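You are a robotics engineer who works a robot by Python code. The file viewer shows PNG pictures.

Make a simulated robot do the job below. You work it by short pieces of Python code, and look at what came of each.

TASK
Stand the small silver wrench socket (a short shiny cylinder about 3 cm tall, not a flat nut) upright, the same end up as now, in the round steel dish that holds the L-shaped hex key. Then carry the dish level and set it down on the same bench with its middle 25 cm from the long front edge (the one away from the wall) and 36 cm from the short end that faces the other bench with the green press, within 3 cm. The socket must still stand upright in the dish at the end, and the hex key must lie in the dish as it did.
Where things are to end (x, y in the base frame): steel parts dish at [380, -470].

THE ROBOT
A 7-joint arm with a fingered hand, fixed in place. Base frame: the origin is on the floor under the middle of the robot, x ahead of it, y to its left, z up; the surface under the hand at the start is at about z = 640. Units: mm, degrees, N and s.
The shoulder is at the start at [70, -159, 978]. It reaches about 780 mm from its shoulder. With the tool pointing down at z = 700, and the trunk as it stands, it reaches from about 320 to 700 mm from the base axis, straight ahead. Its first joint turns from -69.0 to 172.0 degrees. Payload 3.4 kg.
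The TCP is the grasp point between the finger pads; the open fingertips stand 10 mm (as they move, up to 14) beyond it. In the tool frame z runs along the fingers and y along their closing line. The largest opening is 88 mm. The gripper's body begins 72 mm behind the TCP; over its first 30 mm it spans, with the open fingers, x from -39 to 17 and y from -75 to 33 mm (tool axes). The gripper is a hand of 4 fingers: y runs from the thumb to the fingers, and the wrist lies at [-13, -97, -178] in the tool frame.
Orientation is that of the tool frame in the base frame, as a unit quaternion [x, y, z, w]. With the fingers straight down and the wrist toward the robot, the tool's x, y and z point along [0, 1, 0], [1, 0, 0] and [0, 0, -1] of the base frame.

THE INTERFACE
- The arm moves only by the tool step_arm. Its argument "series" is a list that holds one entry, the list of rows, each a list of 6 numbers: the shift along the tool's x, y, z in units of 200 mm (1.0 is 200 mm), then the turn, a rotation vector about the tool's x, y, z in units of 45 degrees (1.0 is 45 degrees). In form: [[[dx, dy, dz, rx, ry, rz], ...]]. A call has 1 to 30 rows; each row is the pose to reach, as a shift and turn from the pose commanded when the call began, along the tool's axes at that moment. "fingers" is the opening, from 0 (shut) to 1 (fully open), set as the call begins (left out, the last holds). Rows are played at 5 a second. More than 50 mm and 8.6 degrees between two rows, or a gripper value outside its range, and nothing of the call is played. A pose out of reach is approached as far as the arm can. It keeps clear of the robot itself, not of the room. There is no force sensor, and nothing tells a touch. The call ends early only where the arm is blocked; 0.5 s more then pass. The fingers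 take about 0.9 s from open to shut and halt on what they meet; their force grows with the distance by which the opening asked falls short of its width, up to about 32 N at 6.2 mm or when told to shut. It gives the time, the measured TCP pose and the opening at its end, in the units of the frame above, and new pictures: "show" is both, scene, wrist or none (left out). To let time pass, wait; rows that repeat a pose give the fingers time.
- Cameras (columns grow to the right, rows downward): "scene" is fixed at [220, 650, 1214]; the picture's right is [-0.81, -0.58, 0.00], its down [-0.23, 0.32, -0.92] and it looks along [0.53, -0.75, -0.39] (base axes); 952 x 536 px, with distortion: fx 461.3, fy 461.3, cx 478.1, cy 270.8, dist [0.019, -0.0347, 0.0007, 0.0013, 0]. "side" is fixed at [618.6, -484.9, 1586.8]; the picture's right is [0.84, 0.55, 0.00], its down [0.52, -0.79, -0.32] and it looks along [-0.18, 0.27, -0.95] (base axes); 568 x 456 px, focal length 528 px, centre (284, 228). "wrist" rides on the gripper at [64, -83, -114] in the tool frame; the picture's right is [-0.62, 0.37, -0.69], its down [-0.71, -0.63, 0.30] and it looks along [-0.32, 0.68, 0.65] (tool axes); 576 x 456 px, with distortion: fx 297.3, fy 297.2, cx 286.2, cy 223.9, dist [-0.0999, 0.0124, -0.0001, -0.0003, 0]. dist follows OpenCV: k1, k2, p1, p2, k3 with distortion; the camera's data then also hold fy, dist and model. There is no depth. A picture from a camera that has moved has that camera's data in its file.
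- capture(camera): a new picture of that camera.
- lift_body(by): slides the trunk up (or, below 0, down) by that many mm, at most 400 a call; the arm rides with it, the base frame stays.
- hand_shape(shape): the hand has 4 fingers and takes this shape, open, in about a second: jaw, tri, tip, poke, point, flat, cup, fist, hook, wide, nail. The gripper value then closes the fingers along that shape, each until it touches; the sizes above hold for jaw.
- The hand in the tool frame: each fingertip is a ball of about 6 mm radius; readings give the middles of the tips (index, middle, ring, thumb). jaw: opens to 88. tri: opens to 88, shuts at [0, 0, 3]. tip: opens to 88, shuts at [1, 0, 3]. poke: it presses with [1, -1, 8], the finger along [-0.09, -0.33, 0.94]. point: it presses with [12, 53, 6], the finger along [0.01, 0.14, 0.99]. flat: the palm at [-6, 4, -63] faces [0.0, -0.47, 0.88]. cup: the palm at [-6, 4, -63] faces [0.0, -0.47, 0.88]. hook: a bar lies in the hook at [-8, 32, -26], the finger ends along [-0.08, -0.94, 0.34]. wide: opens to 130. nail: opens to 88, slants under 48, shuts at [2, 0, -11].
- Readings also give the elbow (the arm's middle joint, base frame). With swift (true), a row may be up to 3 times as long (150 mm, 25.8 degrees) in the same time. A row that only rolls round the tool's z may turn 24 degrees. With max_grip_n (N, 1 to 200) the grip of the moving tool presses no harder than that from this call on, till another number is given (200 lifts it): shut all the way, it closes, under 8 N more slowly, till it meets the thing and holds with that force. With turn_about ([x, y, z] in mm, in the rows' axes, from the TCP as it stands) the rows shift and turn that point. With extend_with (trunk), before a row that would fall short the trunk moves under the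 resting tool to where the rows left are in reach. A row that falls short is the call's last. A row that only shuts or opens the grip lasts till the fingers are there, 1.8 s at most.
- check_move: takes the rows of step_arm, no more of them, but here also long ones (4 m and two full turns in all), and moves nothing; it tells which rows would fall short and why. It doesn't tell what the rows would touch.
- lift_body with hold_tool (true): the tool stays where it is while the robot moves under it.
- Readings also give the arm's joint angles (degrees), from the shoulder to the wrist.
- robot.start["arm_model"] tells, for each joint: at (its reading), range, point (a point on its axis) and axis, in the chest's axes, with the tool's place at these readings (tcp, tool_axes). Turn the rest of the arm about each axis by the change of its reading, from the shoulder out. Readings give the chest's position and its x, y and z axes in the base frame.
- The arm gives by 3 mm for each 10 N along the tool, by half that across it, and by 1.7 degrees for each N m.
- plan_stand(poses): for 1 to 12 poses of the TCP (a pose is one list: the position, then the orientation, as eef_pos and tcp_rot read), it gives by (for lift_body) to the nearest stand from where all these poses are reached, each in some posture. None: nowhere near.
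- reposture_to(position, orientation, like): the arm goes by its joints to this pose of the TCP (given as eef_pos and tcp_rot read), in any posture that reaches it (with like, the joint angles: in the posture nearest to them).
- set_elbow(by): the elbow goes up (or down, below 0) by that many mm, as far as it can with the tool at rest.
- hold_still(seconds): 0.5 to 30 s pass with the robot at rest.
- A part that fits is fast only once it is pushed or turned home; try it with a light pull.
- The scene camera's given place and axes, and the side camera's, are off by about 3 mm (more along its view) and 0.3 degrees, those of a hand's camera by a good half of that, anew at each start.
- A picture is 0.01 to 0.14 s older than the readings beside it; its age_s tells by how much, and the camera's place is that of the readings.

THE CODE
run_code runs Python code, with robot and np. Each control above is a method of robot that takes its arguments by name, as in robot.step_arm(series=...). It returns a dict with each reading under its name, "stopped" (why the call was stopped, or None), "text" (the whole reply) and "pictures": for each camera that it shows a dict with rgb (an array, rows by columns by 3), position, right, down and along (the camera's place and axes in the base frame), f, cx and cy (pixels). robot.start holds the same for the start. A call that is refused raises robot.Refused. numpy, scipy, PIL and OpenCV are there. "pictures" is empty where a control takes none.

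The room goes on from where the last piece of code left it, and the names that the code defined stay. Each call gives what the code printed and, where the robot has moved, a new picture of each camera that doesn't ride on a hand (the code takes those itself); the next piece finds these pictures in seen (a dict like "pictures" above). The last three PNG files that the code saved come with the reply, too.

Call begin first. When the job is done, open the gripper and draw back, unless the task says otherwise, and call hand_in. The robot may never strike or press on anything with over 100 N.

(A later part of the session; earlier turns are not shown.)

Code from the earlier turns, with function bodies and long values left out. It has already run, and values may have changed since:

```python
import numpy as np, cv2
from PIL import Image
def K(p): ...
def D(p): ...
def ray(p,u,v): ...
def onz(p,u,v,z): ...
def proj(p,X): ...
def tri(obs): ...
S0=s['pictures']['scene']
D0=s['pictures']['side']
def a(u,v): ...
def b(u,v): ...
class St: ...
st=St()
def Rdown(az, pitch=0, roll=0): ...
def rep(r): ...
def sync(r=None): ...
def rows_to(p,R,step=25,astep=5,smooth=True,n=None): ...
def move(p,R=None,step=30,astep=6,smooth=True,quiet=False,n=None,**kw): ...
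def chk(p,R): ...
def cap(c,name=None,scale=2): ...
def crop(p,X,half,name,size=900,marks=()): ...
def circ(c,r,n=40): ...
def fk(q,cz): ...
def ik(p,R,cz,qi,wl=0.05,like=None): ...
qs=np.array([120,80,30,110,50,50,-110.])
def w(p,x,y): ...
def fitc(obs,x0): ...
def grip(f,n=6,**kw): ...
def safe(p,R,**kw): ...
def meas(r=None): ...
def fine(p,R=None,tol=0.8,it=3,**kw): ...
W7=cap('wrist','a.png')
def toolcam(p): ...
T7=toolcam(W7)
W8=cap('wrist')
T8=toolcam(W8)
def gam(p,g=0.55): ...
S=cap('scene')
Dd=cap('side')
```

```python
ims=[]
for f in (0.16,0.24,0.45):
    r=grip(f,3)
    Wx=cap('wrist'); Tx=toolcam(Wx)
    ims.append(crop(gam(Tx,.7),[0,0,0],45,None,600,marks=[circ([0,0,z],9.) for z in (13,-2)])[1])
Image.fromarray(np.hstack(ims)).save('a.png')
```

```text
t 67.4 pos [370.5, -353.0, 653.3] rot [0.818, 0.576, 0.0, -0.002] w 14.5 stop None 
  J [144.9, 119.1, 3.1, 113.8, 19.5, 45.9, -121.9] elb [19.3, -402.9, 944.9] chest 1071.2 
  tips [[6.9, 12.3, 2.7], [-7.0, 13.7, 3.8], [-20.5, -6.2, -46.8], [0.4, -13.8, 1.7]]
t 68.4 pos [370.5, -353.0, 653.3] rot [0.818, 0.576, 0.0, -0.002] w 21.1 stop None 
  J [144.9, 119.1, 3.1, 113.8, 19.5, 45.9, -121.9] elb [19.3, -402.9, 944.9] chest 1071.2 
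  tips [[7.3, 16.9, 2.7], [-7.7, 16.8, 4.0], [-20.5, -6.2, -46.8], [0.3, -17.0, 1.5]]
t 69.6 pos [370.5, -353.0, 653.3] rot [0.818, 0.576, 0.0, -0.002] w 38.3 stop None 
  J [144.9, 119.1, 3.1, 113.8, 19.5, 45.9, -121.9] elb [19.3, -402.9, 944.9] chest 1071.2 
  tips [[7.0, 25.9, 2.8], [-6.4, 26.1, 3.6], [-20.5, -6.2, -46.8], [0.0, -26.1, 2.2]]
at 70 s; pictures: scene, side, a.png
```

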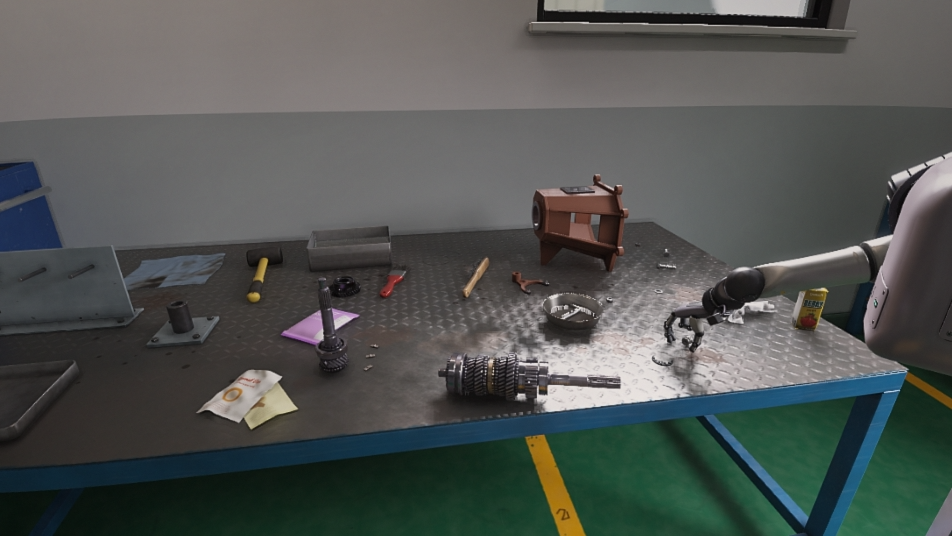

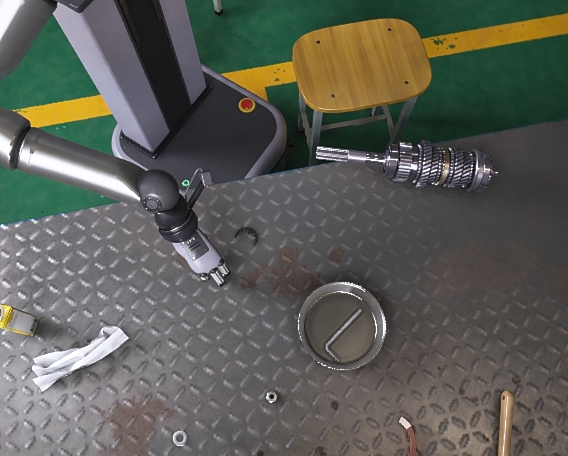

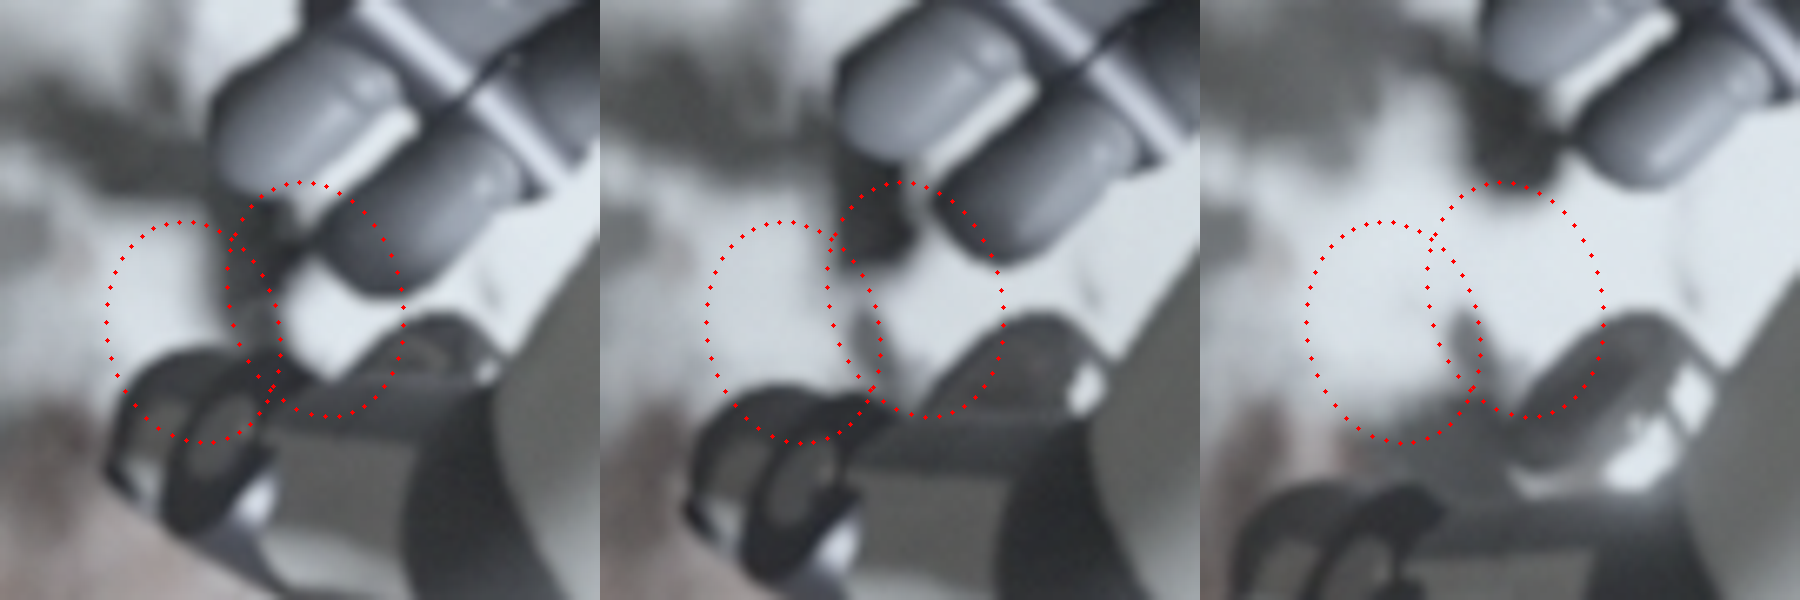

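```python
move(st.p+[0,0,40],step=12)
W9=cap('wrist','a.png')
SP=np.array([365,-368,649.])
f9,_=crop(gam(W9,.8),SP,45,'b.png')
```

```text
t 71.2 pos [371.1, -351.9, 694.6] rot [0.818, 0.576, -0.001, -0.002] w 38.3 stop None 
  J [136.7, 116.1, 14.8, 120.9, 25.2, 50.3, -122.9] elb [10.4, -415.2, 961.1] chest 1065.1 
  tips [[7.0, 25.9, 2.8], [-6.4, 26.1, 3.6], [-20.5, -6.2, -46.8], [0.0, -26.1, 2.2]]
at 71 s; pictures: scene, side, a.png, b.png
```

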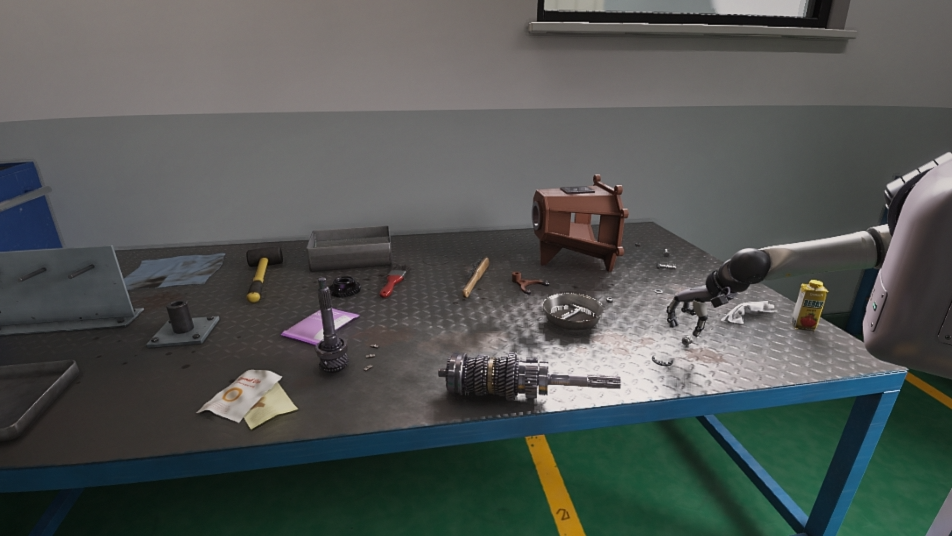

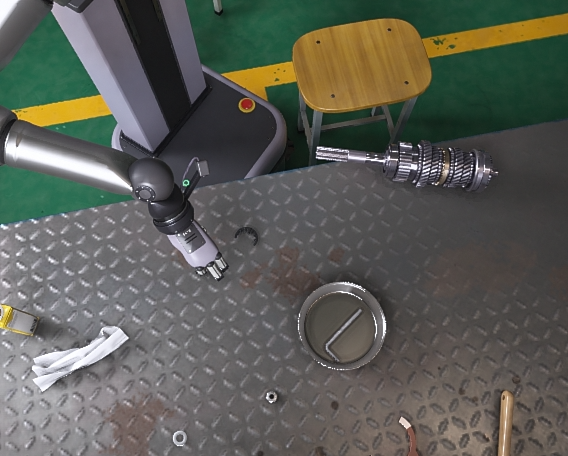

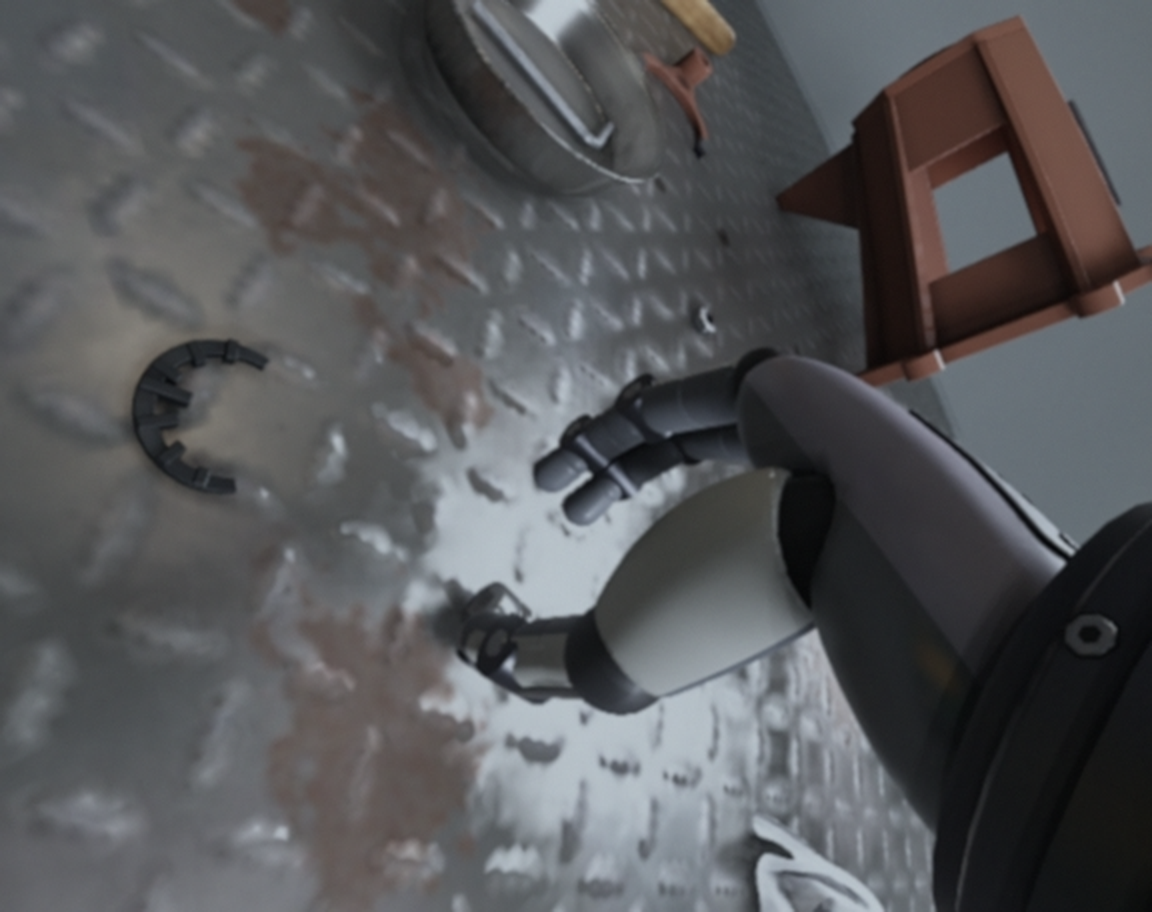

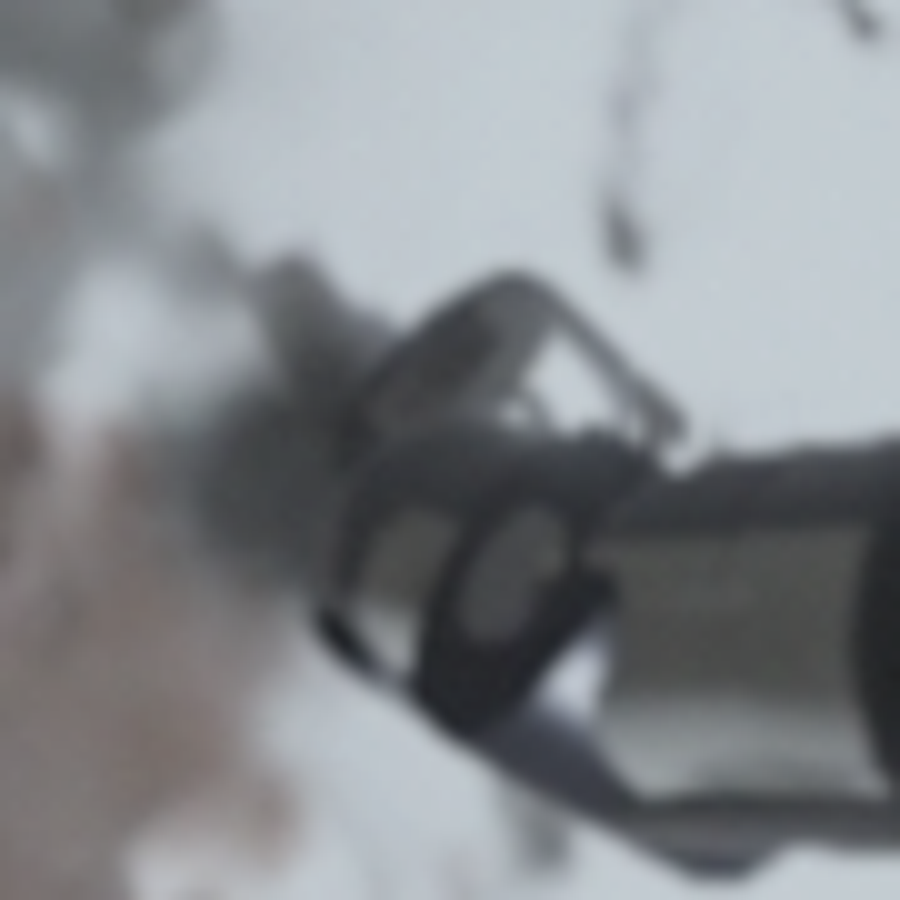

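```python
V=[]
ims=[]
for p,az in (([372,-395,695],-20),([395,-400,690],-45),([350,-395,690],5)):
    r=safe(p,Rdown(az),quiet=True)
    if r is None: continue
    W=cap('wrist'); f,im=crop(gam(W,.8),SP,36,None,720); V.append((W,f)); ims.append(im)
    print(r['joint angles'])
Dd=cap('side'); ims.append(crop(Dd,SP,15,None,720)[1])
while len(ims)<4: ims.append(ims[-1]*0)
Image.fromarray(np.vstack([np.hstack(ims[:2]),np.hstack(ims[2:])])).save('a.png')
```

```text
[129.4, 114.3, 23.4, 115.6, 32.4, 43.8, -128.5]
[154.3, 119.4, 4.7, 112.7, 20.5, 65.9, -106.8]
[100.3, 106.5, 42.5, 110.4, 61.5, 20.0, -165.5]
at 77 s; pictures: scene, side, a.png
```

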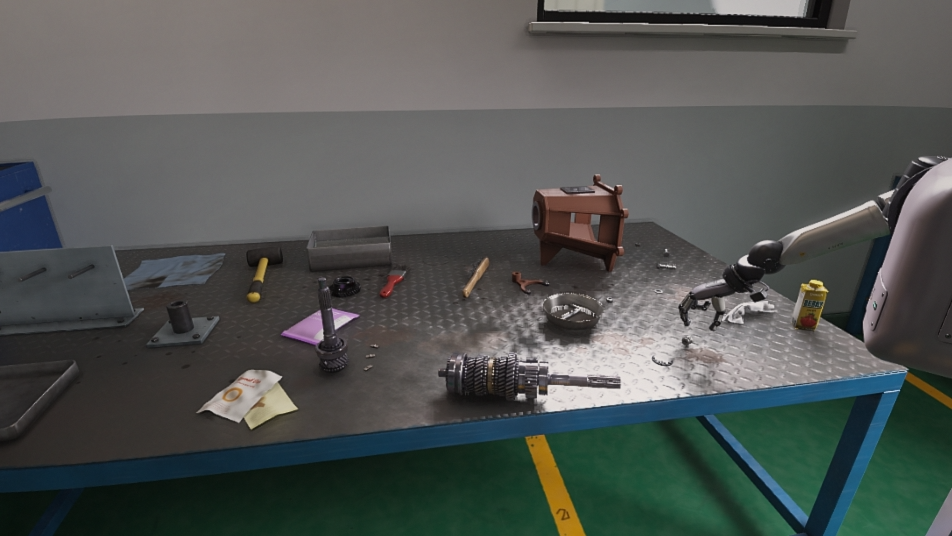

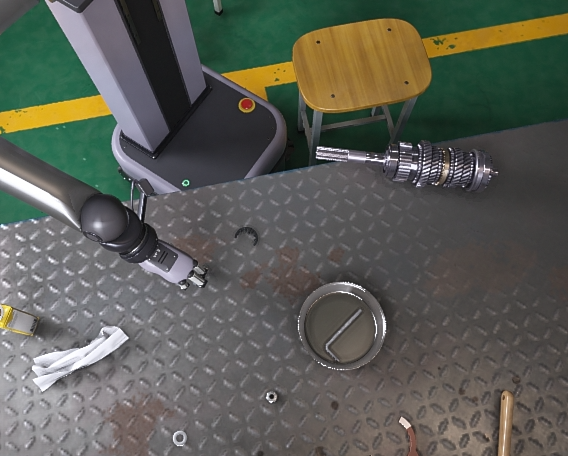

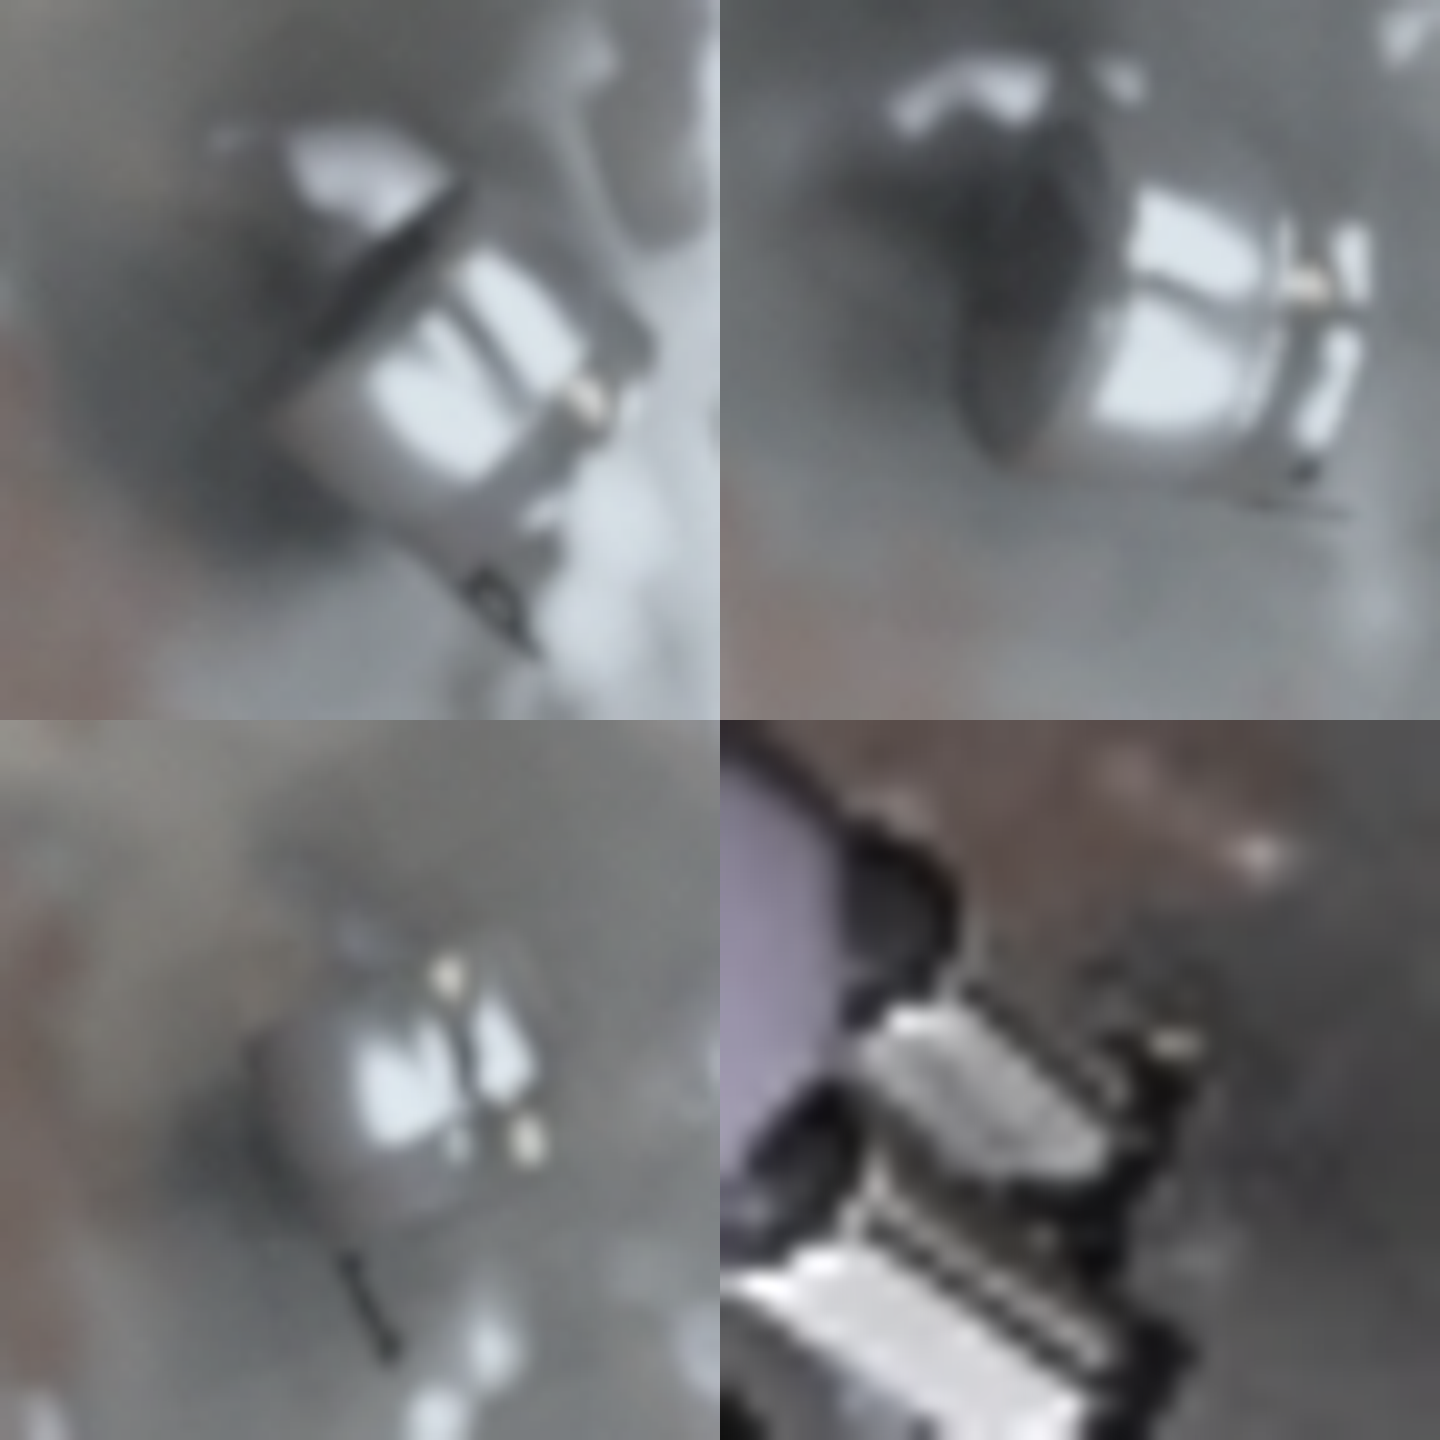

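```python
g0,g1,g2=[v[1] for v in V]
print('sliver tip',tri([g0(540,660),g1(632,517),g2(395,645)]))
print('bottom c',tri([g0(365,297),g1(315,290),g2(380,270)]))
def cyl(c,a_,r,Ls,n=36):
    a_=np.array(a_,float); a_/=np.linalg.norm(a_); u=np.cross(a_,[0.3,0.1,1] if abs(a_[2])<.9 else [1,0,0]); u/=np.linalg.norm(u); v=np.cross(a_,u)
    t=np.linspace(0,2*np.pi,n,endpoint=False)
    return [np.array(c)+a_*L+r*(np.outer(np.cos(t),u)+np.outer(np.sin(t),v)) for L in Ls]
def dirz(az): return np.array([np.cos(np.radians(az)),np.sin(np.radians(az)),0])
cb=tri([g0(365,297),g1(315,290),g2(380,270)])[0]
def show(cb,az,r=9,Ls=(0,14)):
    ims=[crop(gam(W,.8),SP,36,None,720,marks=cyl(cb,dirz(az),r,Ls))[1] for W,_ in V]+[crop(gam(W9,.8),SP,36,None,720,marks=cyl(cb,dirz(az),r,Ls))[1]]
    Image.fromarray(np.vstack([np.hstack(ims[:2]),np.hstack(ims[2:4])])).save('a.png')
show(cb,-112)
```

```text
sliver tip (array([ 353.3, -382.1,  649.5]), [np.float64(1.5), np.float64(0.7), np.float64(1.0)])
bottom c (array([ 368.7, -364.8,  651.5]), [np.float64(1.4), np.float64(0.7), np.float64(0.8)])
at 77 s; pictures: a.png
```

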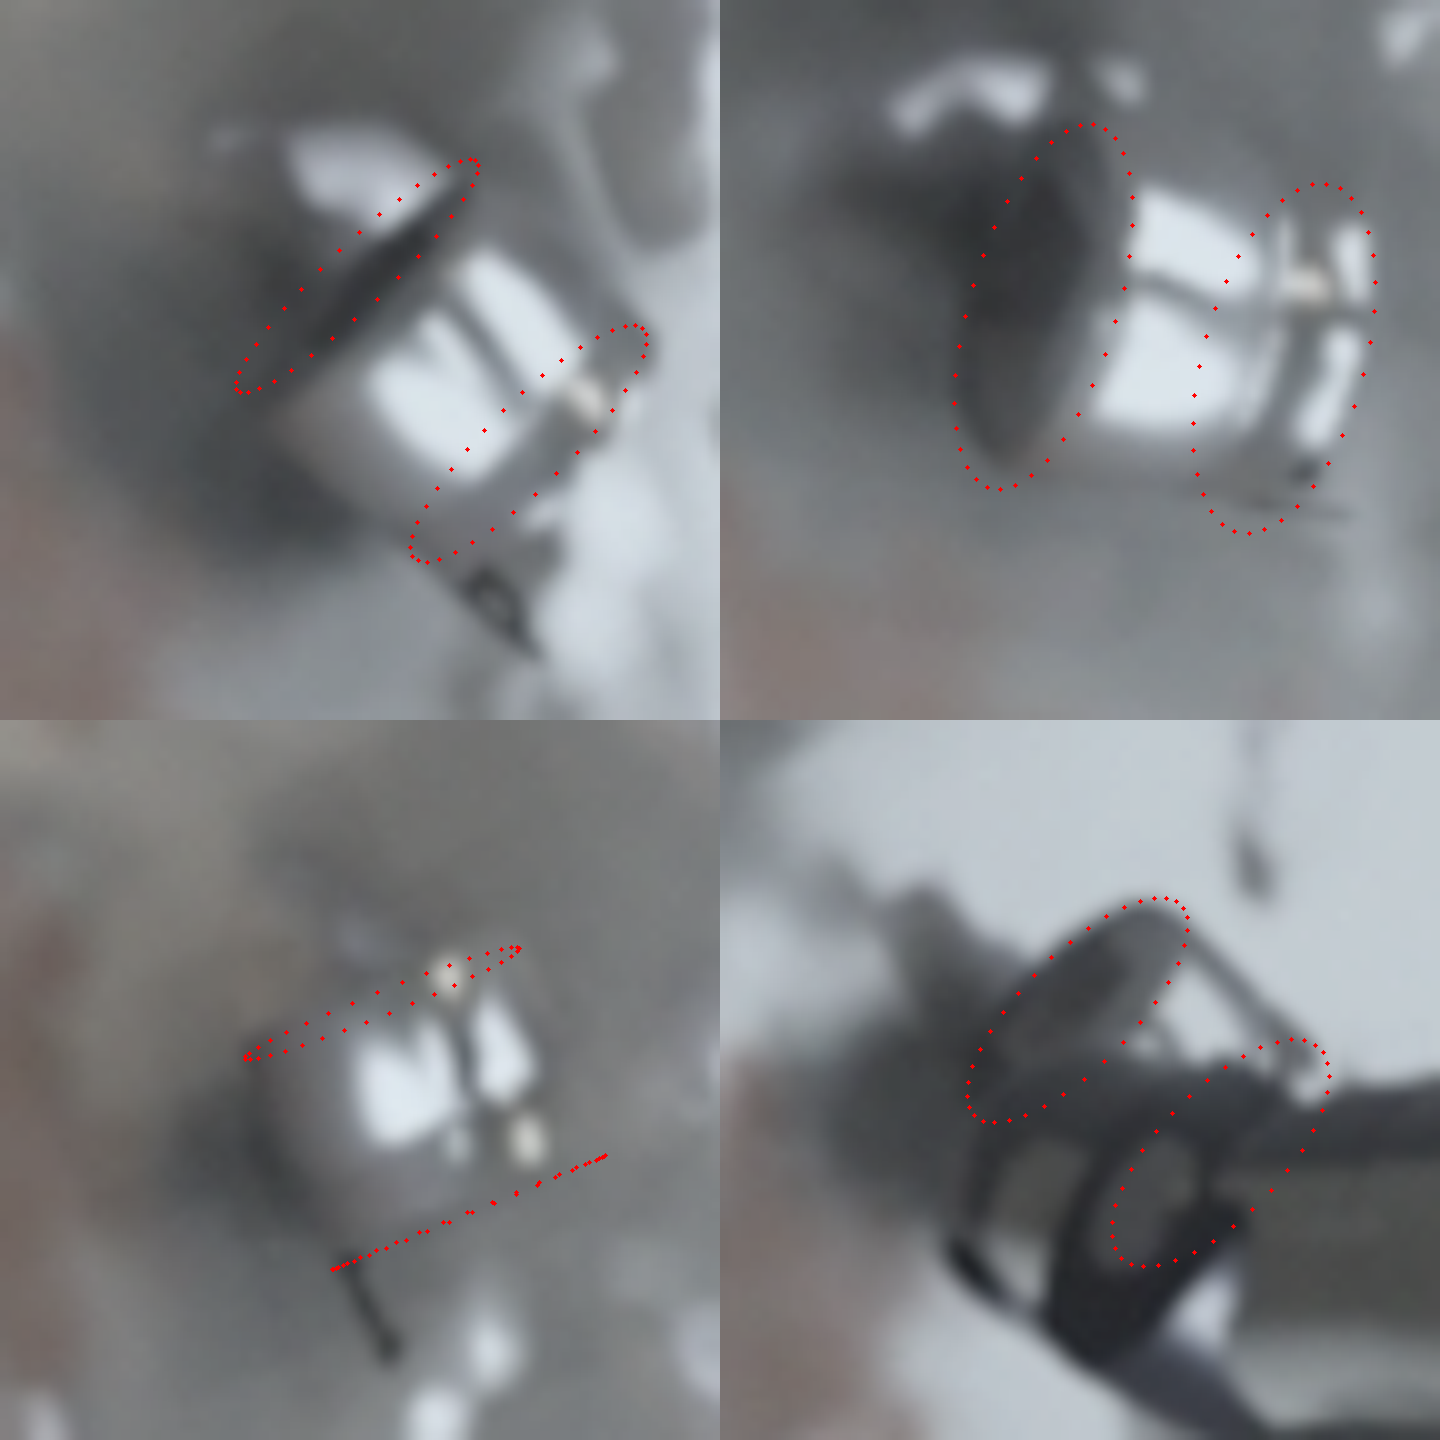

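```python
print('shaft',tri([(D0,317,153),(S0,620,382)]),tri([(D0,388,160),(S0,549,380)]),tri([(D0,498,172),(S0,440,374)]))
print('carton',tri([(D0,3,316),(S0,816,283)]))
qn=np.array(st.last['joint angles'])
for cz in (1000,1066):
  for nm,P,R in (('pick',[365,-373,652],Rdown(-22,0,45)),('mid',[480,-340,780],Rdown(-22,0,0)),('place',[597,-328,665],Rdown(-22,0,-45)),('place-40',[597,-328,665],Rdown(-40,0,-45)),('table',[420,-400,652],Rdown(-22,0,-45))):
    for qi in (qs,np.array([80,60,40,90,-30,30,-30.])):
        q,e,m,el=ik(np.array(P),R,cz,qi); print(cz,nm,q,'err %.1f marg %.0f'%(e,m),el)
```

```text
shaft (array([419.4, -73.7, 691.3]), [np.float64(3.2), np.float64(3.2)]) (array([535.2, -11.1, 684.6]), [np.float64(6.0), np.float64(6.0)]) (array([721.4,  84.3, 676.8]), [np.float64(5.4), np.float64(5.4)])
carton (array([ 159.6, -617.2,  754.6]), [np.float64(13.0), np.float64(13.0)])
1000 pick [ 87.3 103.1  45.8  99.8  20.1 -19.5 -74.1] err 0.0 marg 44 [  25.2 -435.4  982.7]
1000 pick [ 87.3 103.1  45.8  99.8  20.1 -19.5 -74.1] err 0.0 marg 44 [  25.2 -435.4  982.7]
1000 mid [ 107.3   84.9   63.8  115.    54.7   60.8 -116.9] err 0.0 marg 29 [ 121.  -434.6 1003.5]
1000 mid [ 107.3   84.9   63.8  115.    54.7   60.8 -116.9] err 0.0 marg 29 [ 121.  -434.6 1003.5]
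1000 place [  95.2   17.5   25.3   60.7   69.4   61.1 -109.4] err 0.0 marg 41 [ 341.  -230.8  999.4]
1000 place [  95.2   17.5   25.3   60.7   69.4   61.1 -109.4] err 0.0 marg 41 [ 341.  -230.8  999.4]
1000 place-40 [  82.    12.    37.7   31.9   77.4   74.2 -120. ] err 0.0 marg 30 [ 340.8 -199.2  939.6]
1000 place-40 [  82.    12.    37.7   31.9   77.4   74.2 -120. ] err 0.0 marg 30 [ 340.8 -199.2  939.6]
1000 table [112.9  22.8  -2.4 107.4  47.7  57.6 -67.6] err 0.0 marg 37 [ 317.5 -267.6 1074.6]
1000 table [112.9  22.8  -2.4 107.4  47.7  57.6 -67.6] err 0.0 marg 37 [ 317.5 -267.6 1074.6]
1066 pick [  62.8   86.2   52.6   87.6   59.6  -32.5 -105.2] err 0.0 marg 56 [  97.8 -435.9 1032.4]
1066 pick [ 97.4  60.3  -9.   87.6 -85.9  57.4  66.6] err 0.0 marg 56 [ 206.4 -403.5 1056.2]
1066 mid [ 105.4   80.8   52.7  111.5   45.7   51.  -106.9] err 0.0 marg 33 [ 138.8 -430.7 1067.7]
1066 mid [ 105.3   80.8   52.7  111.5   45.7   51.  -106.9] err 0.0 marg 33 [ 138.8 -430.7 1067.7]
1066 place [  79.9   15.5   32.8   44.4   64.4   59.4 -111.7] err 0.0 marg 39 [ 334.6 -218.2  995.2]
1066 place [  79.9   15.5   32.8   44.4   64.4   59.4 -111.7] err 0.0 marg 39 [ 334.6 -218.2  995.2]
1066 place-40 [  67.1    6.2   45.7   11.5   71.2   67.3 -124.1] err 8.8 marg 9 [ 319.8 -168.   939.1]
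1066 place-40 [  67.     6.2   46.5   11.5   70.4   67.4 -124.2] err 8.8 marg 9 [ 319.8 -168.   939.1]
1066 table [ 98.5  23.3   2.5  96.1  45.8  58.4 -65.3] err 0.0 marg 46 [ 328.1 -267.8 1076.4]
1066 table [ 98.5  23.3   2.5  96.1  45.8  58.4 -65.3] err 0.0 marg 46 [ 328.1 -267.8 1076.4]
at 77 s; pictures: none, as the robot has not moved
```

```python
safe([380,-385,790],Rdown(-10))
r=robot.hand_shape(shape='tip'); grip(.42,2)
Rp=Rdown(-22,0,45)
P=np.array([366,-372,770.]); cz=st.last['chest position'][2]
q,e,m,el=ik(P,Rp,cz,np.array([70,86,52,100,55,-25,-105.]),like=np.array([70,86,52,100,55,-25,-105.])); print(q,e,m,el)
r=robot.reposture_to(position=list(P),orientation=list(Rp.as_quat()),like=list(q)); rep(r); st.p=P; st.R=Rp
safe([366,-372,690],Rp)
W=cap('wrist','a.png')
cb=np.array([368.7,-364.8,651]); ax=dirz(-112)
crop(gam(W,.8),cb+7*ax,45,'b.png',marks=cyl(cb,ax,8.8,(0,14)));
```

```text
t 78.7 pos [378.4, -383.2, 790.2] rot [0.766, 0.643, -0.001, 0.0] w 38.3 stop None 
  J [107.1, 111.5, 56.8, 123.9, 54.1, 47.3, -144.5] elb [-0.8, -427.5, 1025.4] chest 1069.0 
  tips [[7.0, 25.9, 2.8], [-6.4, 26.1, 3.6], [-20.5, -6.2, -46.8], [0.0, -26.1, 2.2]]
t 81.3 pos [378.6, -383.0, 790.1] rot [0.766, 0.643, -0.001, 0.0] w 36.3 stop None 
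  J [107.1, 111.4, 56.8, 123.8, 54.1, 47.3, -144.5] elb [-0.8, -427.5, 1025.4] chest 1069.0 
  tips [[0.1, 23.4, 3.3], [-7.5, -2.7, -38.9], [-21.2, -6.4, -45.5], [-0.2, -24.8, 2.2]]
[ 49.5 106.6  83.2 107.   29.5 -19.9 -76.5] 0.009065232080079056 36.99844642811652 [  26.9 -434.4 1101.3]
t 83.5 pos [364.9, -371.2, 770.7] rot [0.766, 0.517, 0.316, -0.213] w 36.3 stop None 
  J [54.8, 106.9, 79.0, 107.5, 25.6, -18.8, -73.8] elb [25.0, -437.3, 1099.7] chest 1071.7 
  tips [[0.1, 23.4, 3.3], [-7.5, -2.7, -38.9], [-21.2, -6.4, -45.5], [-0.2, -24.8, 2.2]]
t 85.0 pos [365.6, -371.5, 691.1] rot [0.766, 0.516, 0.318, -0.214] w 36.3 stop None 
  J [67.2, 94.0, 55.6, 95.1, 49.2, -25.7, -98.4] elb [66.9, -440.2, 1055.2] chest 1071.7 
  tips [[0.1, 23.4, 3.3], [-7.5, -2.7, -38.9], [-21.2, -6.4, -45.5], [-0.2, -24.8, 2.2]]
at 85 s; pictures: scene, side, a.png, b.png
```

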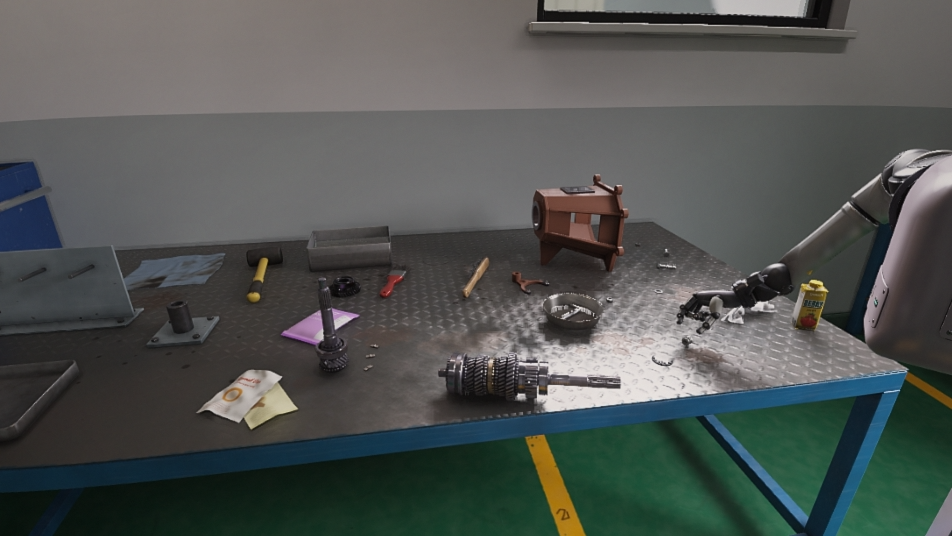

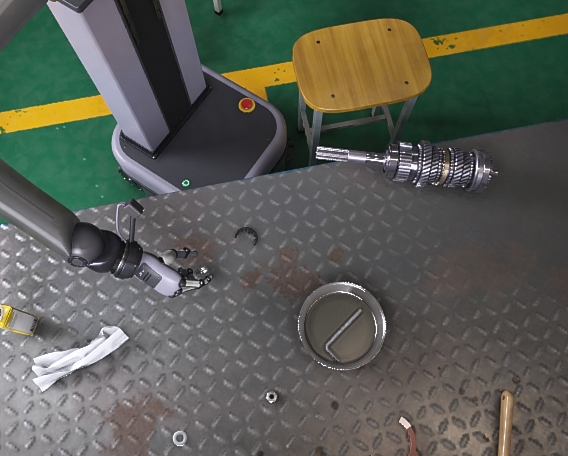

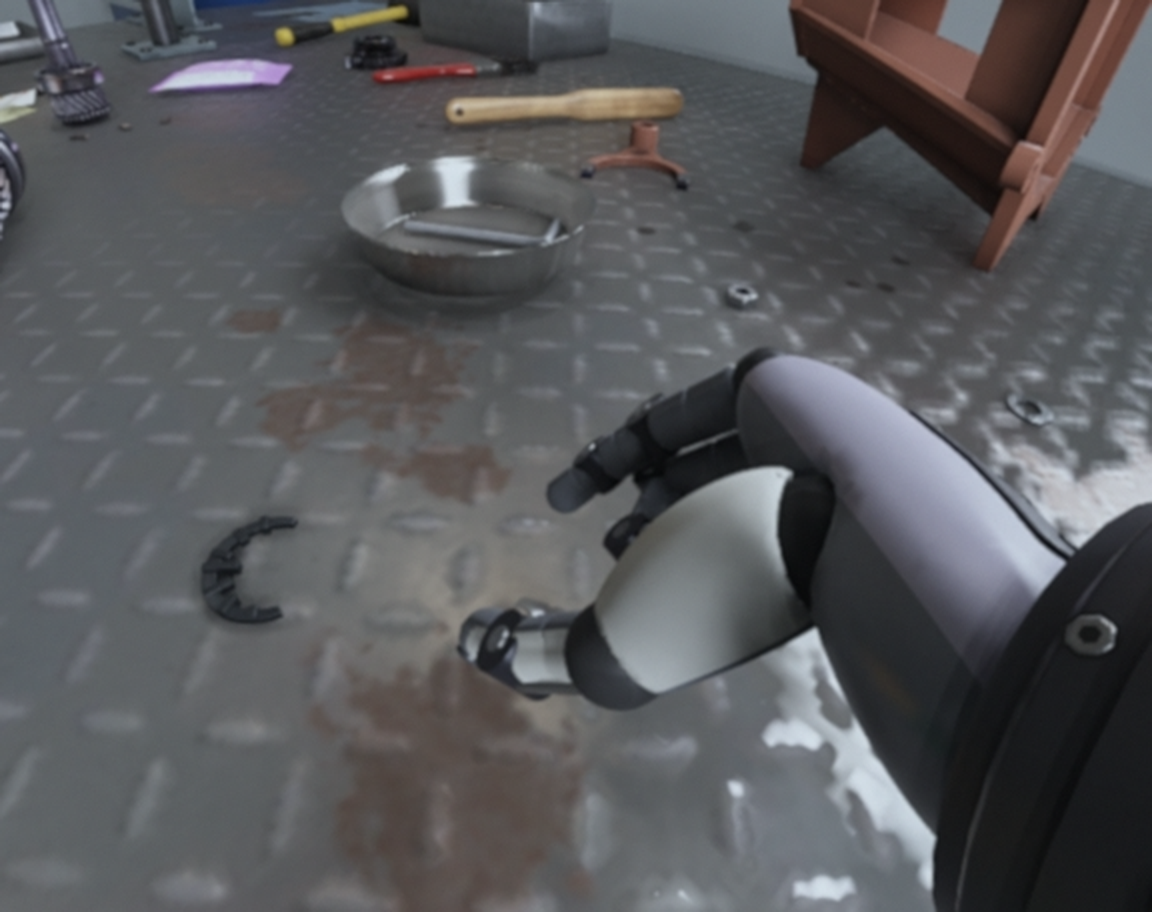

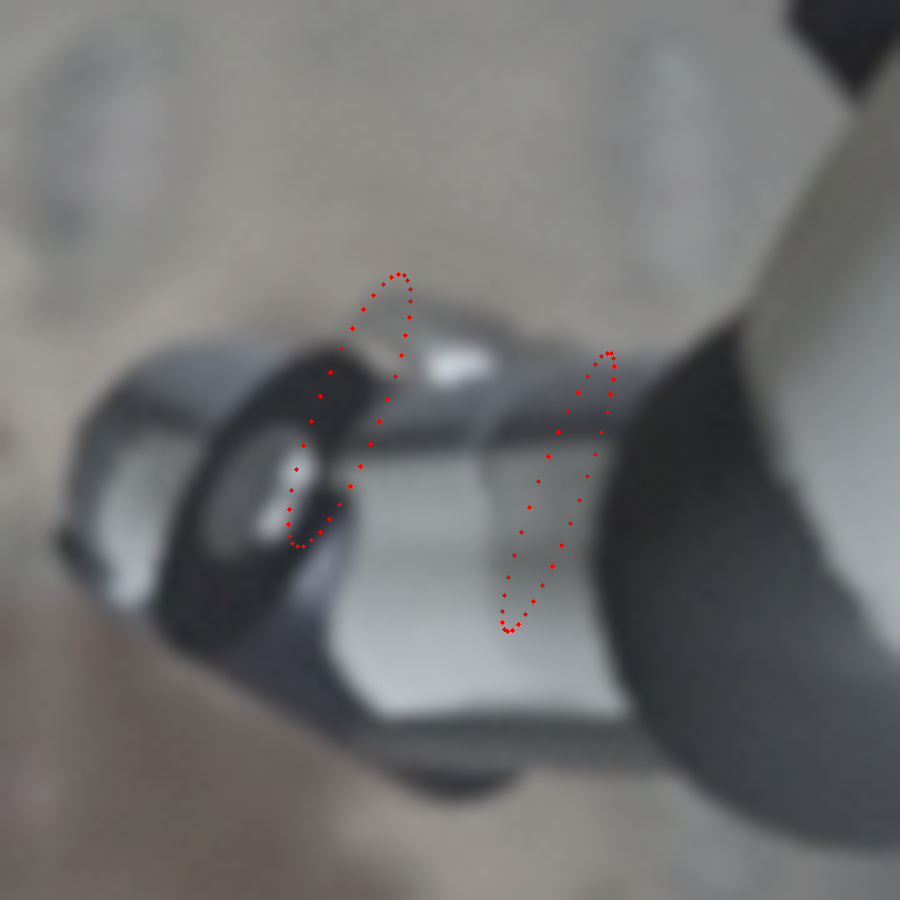

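```python
BM=np.array([0,-.5,2.7])
G=cb+8.5*ax; G[2]=650.3
Pg=G-Rp.apply(BM); print(Pg)
ims=[]
for dz in (12,2):
    move(Pg+[0,0,dz],Rp,step=8)
    W=cap('wrist'); P,Q=meas()
    ims.append(crop(gam(W,.8),cb+7*ax,50,None,800,marks=cyl(cb,ax,8.8,(0,14))+[P+Q.apply(st.last['fingertips'])[[0,3]]])[1])
Image.fromarray(np.hstack(ims)).save('a.png')
```

```text
[ 365.3 -374.6  652.2]
t 86.6 pos [365.0, -374.4, 664.5] rot [0.766, 0.516, 0.318, -0.214] w 36.3 stop None 
  J [65.4, 88.3, 51.8, 89.7, 57.6, -30.8, -104.4] elb [89.4, -438.5, 1041.1] chest 1071.7 
  tips [[0.1, 23.4, 3.3], [-7.5, -2.7, -38.9], [-21.2, -6.4, -45.5], [-0.2, -24.8, 2.2]]
t 87.4 pos [365.1, -375.4, 653.7] rot [0.766, 0.516, 0.317, -0.214] w 36.3 stop None 
  J [64.3, 86.6, 51.3, 88.0, 59.4, -32.1, -105.3] elb [98.3, -435.8, 1035.6] chest 1068.9 
  tips [[0.1, 23.4, 3.3], [-7.5, -2.7, -38.9], [-21.2, -6.4, -45.5], [-0.2, -24.8, 2.2]]
at 87 s; pictures: scene, side, a.png
```

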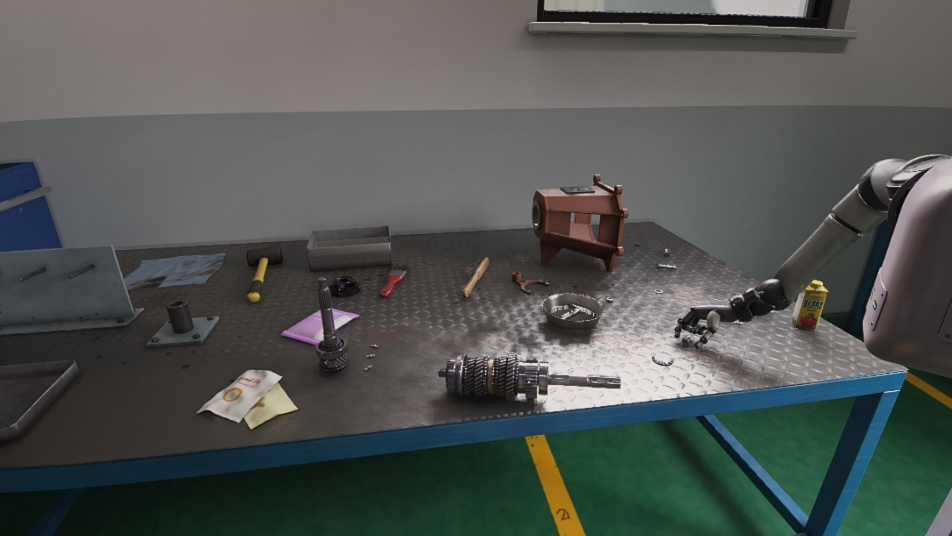

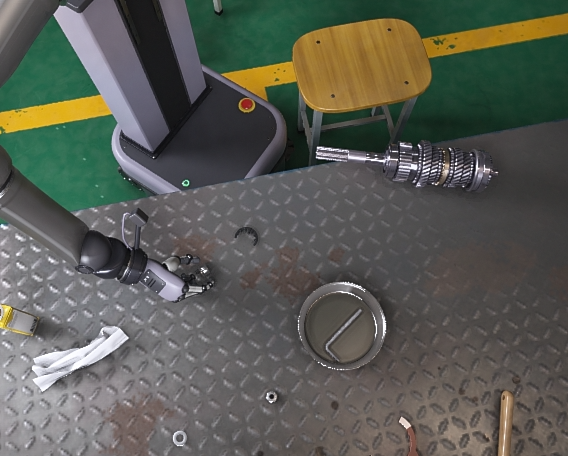

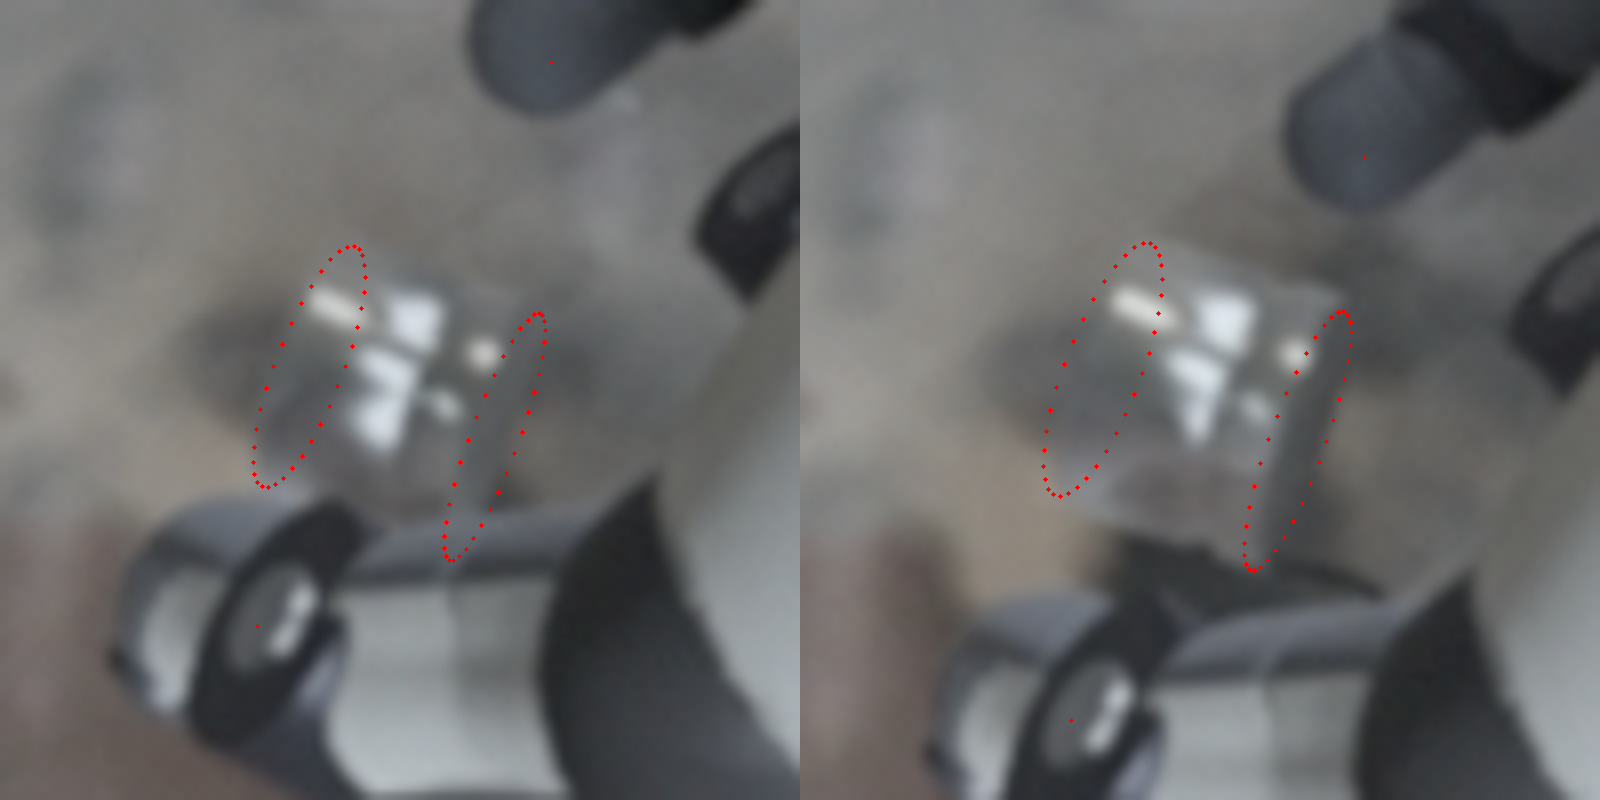

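```python
move(Pg+[0.2,0.7,0.3],Rp,n=3)
ims=[]
def look_s(size=600,half=45):
    W=cap('wrist'); P,Q=meas()
    return crop(gam(W,.8),cb+7*ax,half,None,size,marks=cyl(cb,ax,8.8,(0,14))+[P+Q.apply(st.last['fingertips'])[[0,3]]])[1]
for f in (0.27,0.22,0.18):
    grip(f,3,max_grip_n=5); ims.append(look_s())
Image.fromarray(np.hstack(ims)).save('a.png')
```

```text
t 88.1 pos [366.1, -374.1, 652.3] rot [0.766, 0.516, 0.317, -0.214] w 36.3 stop None 
  J [64.1, 86.2, 51.2, 87.8, 60.1, -32.4, -105.7] elb [96.9, -435.4, 1034.0] chest 1068.9 
  tips [[0.1, 23.4, 3.3], [-7.5, -2.7, -38.9], [-21.2, -6.4, -45.5], [-0.2, -24.8, 2.2]]
t 89.2 pos [366.2, -374.1, 652.2] rot [0.766, 0.516, 0.318, -0.214] w 25.1 stop None 
  J [64.1, 86.2, 51.2, 87.8, 60.1, -32.4, -105.8] elb [96.9, -435.4, 1034.0] chest 1068.9 
  tips [[0.3, 16.6, 3.3], [-7.1, -2.1, -40.5], [-21.0, -6.1, -46.6], [0.3, -18.3, 2.9]]
t 90.4 pos [366.2, -374.1, 652.2] rot [0.766, 0.516, 0.318, -0.214] w 20.8 stop None 
  J [64.1, 86.2, 51.2, 87.8, 60.1, -32.4, -105.8] elb [96.9, -435.4, 1034.0] chest 1068.9 
  tips [[0.9, 12.7, 2.0], [-6.9, -3.0, -44.1], [-20.9, -4.8, -50.9], [2.0, -13.5, 1.8]]
t 91.7 pos [366.2, -374.1, 652.3] rot [0.766, 0.516, 0.318, -0.214] w 15.4 stop None 
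  J [64.1, 86.2, 51.2, 87.8, 60.1, -32.4, -105.8] elb [96.9, -435.4, 1034.0] chest 1068.9 
  tips [[-0.3, 11.6, 2.4], [-7.3, -2.9, -45.1], [-21.8, -4.8, -50.1], [1.6, -11.8, 1.2]]
at 92 s; pictures: scene, side, a.png
```

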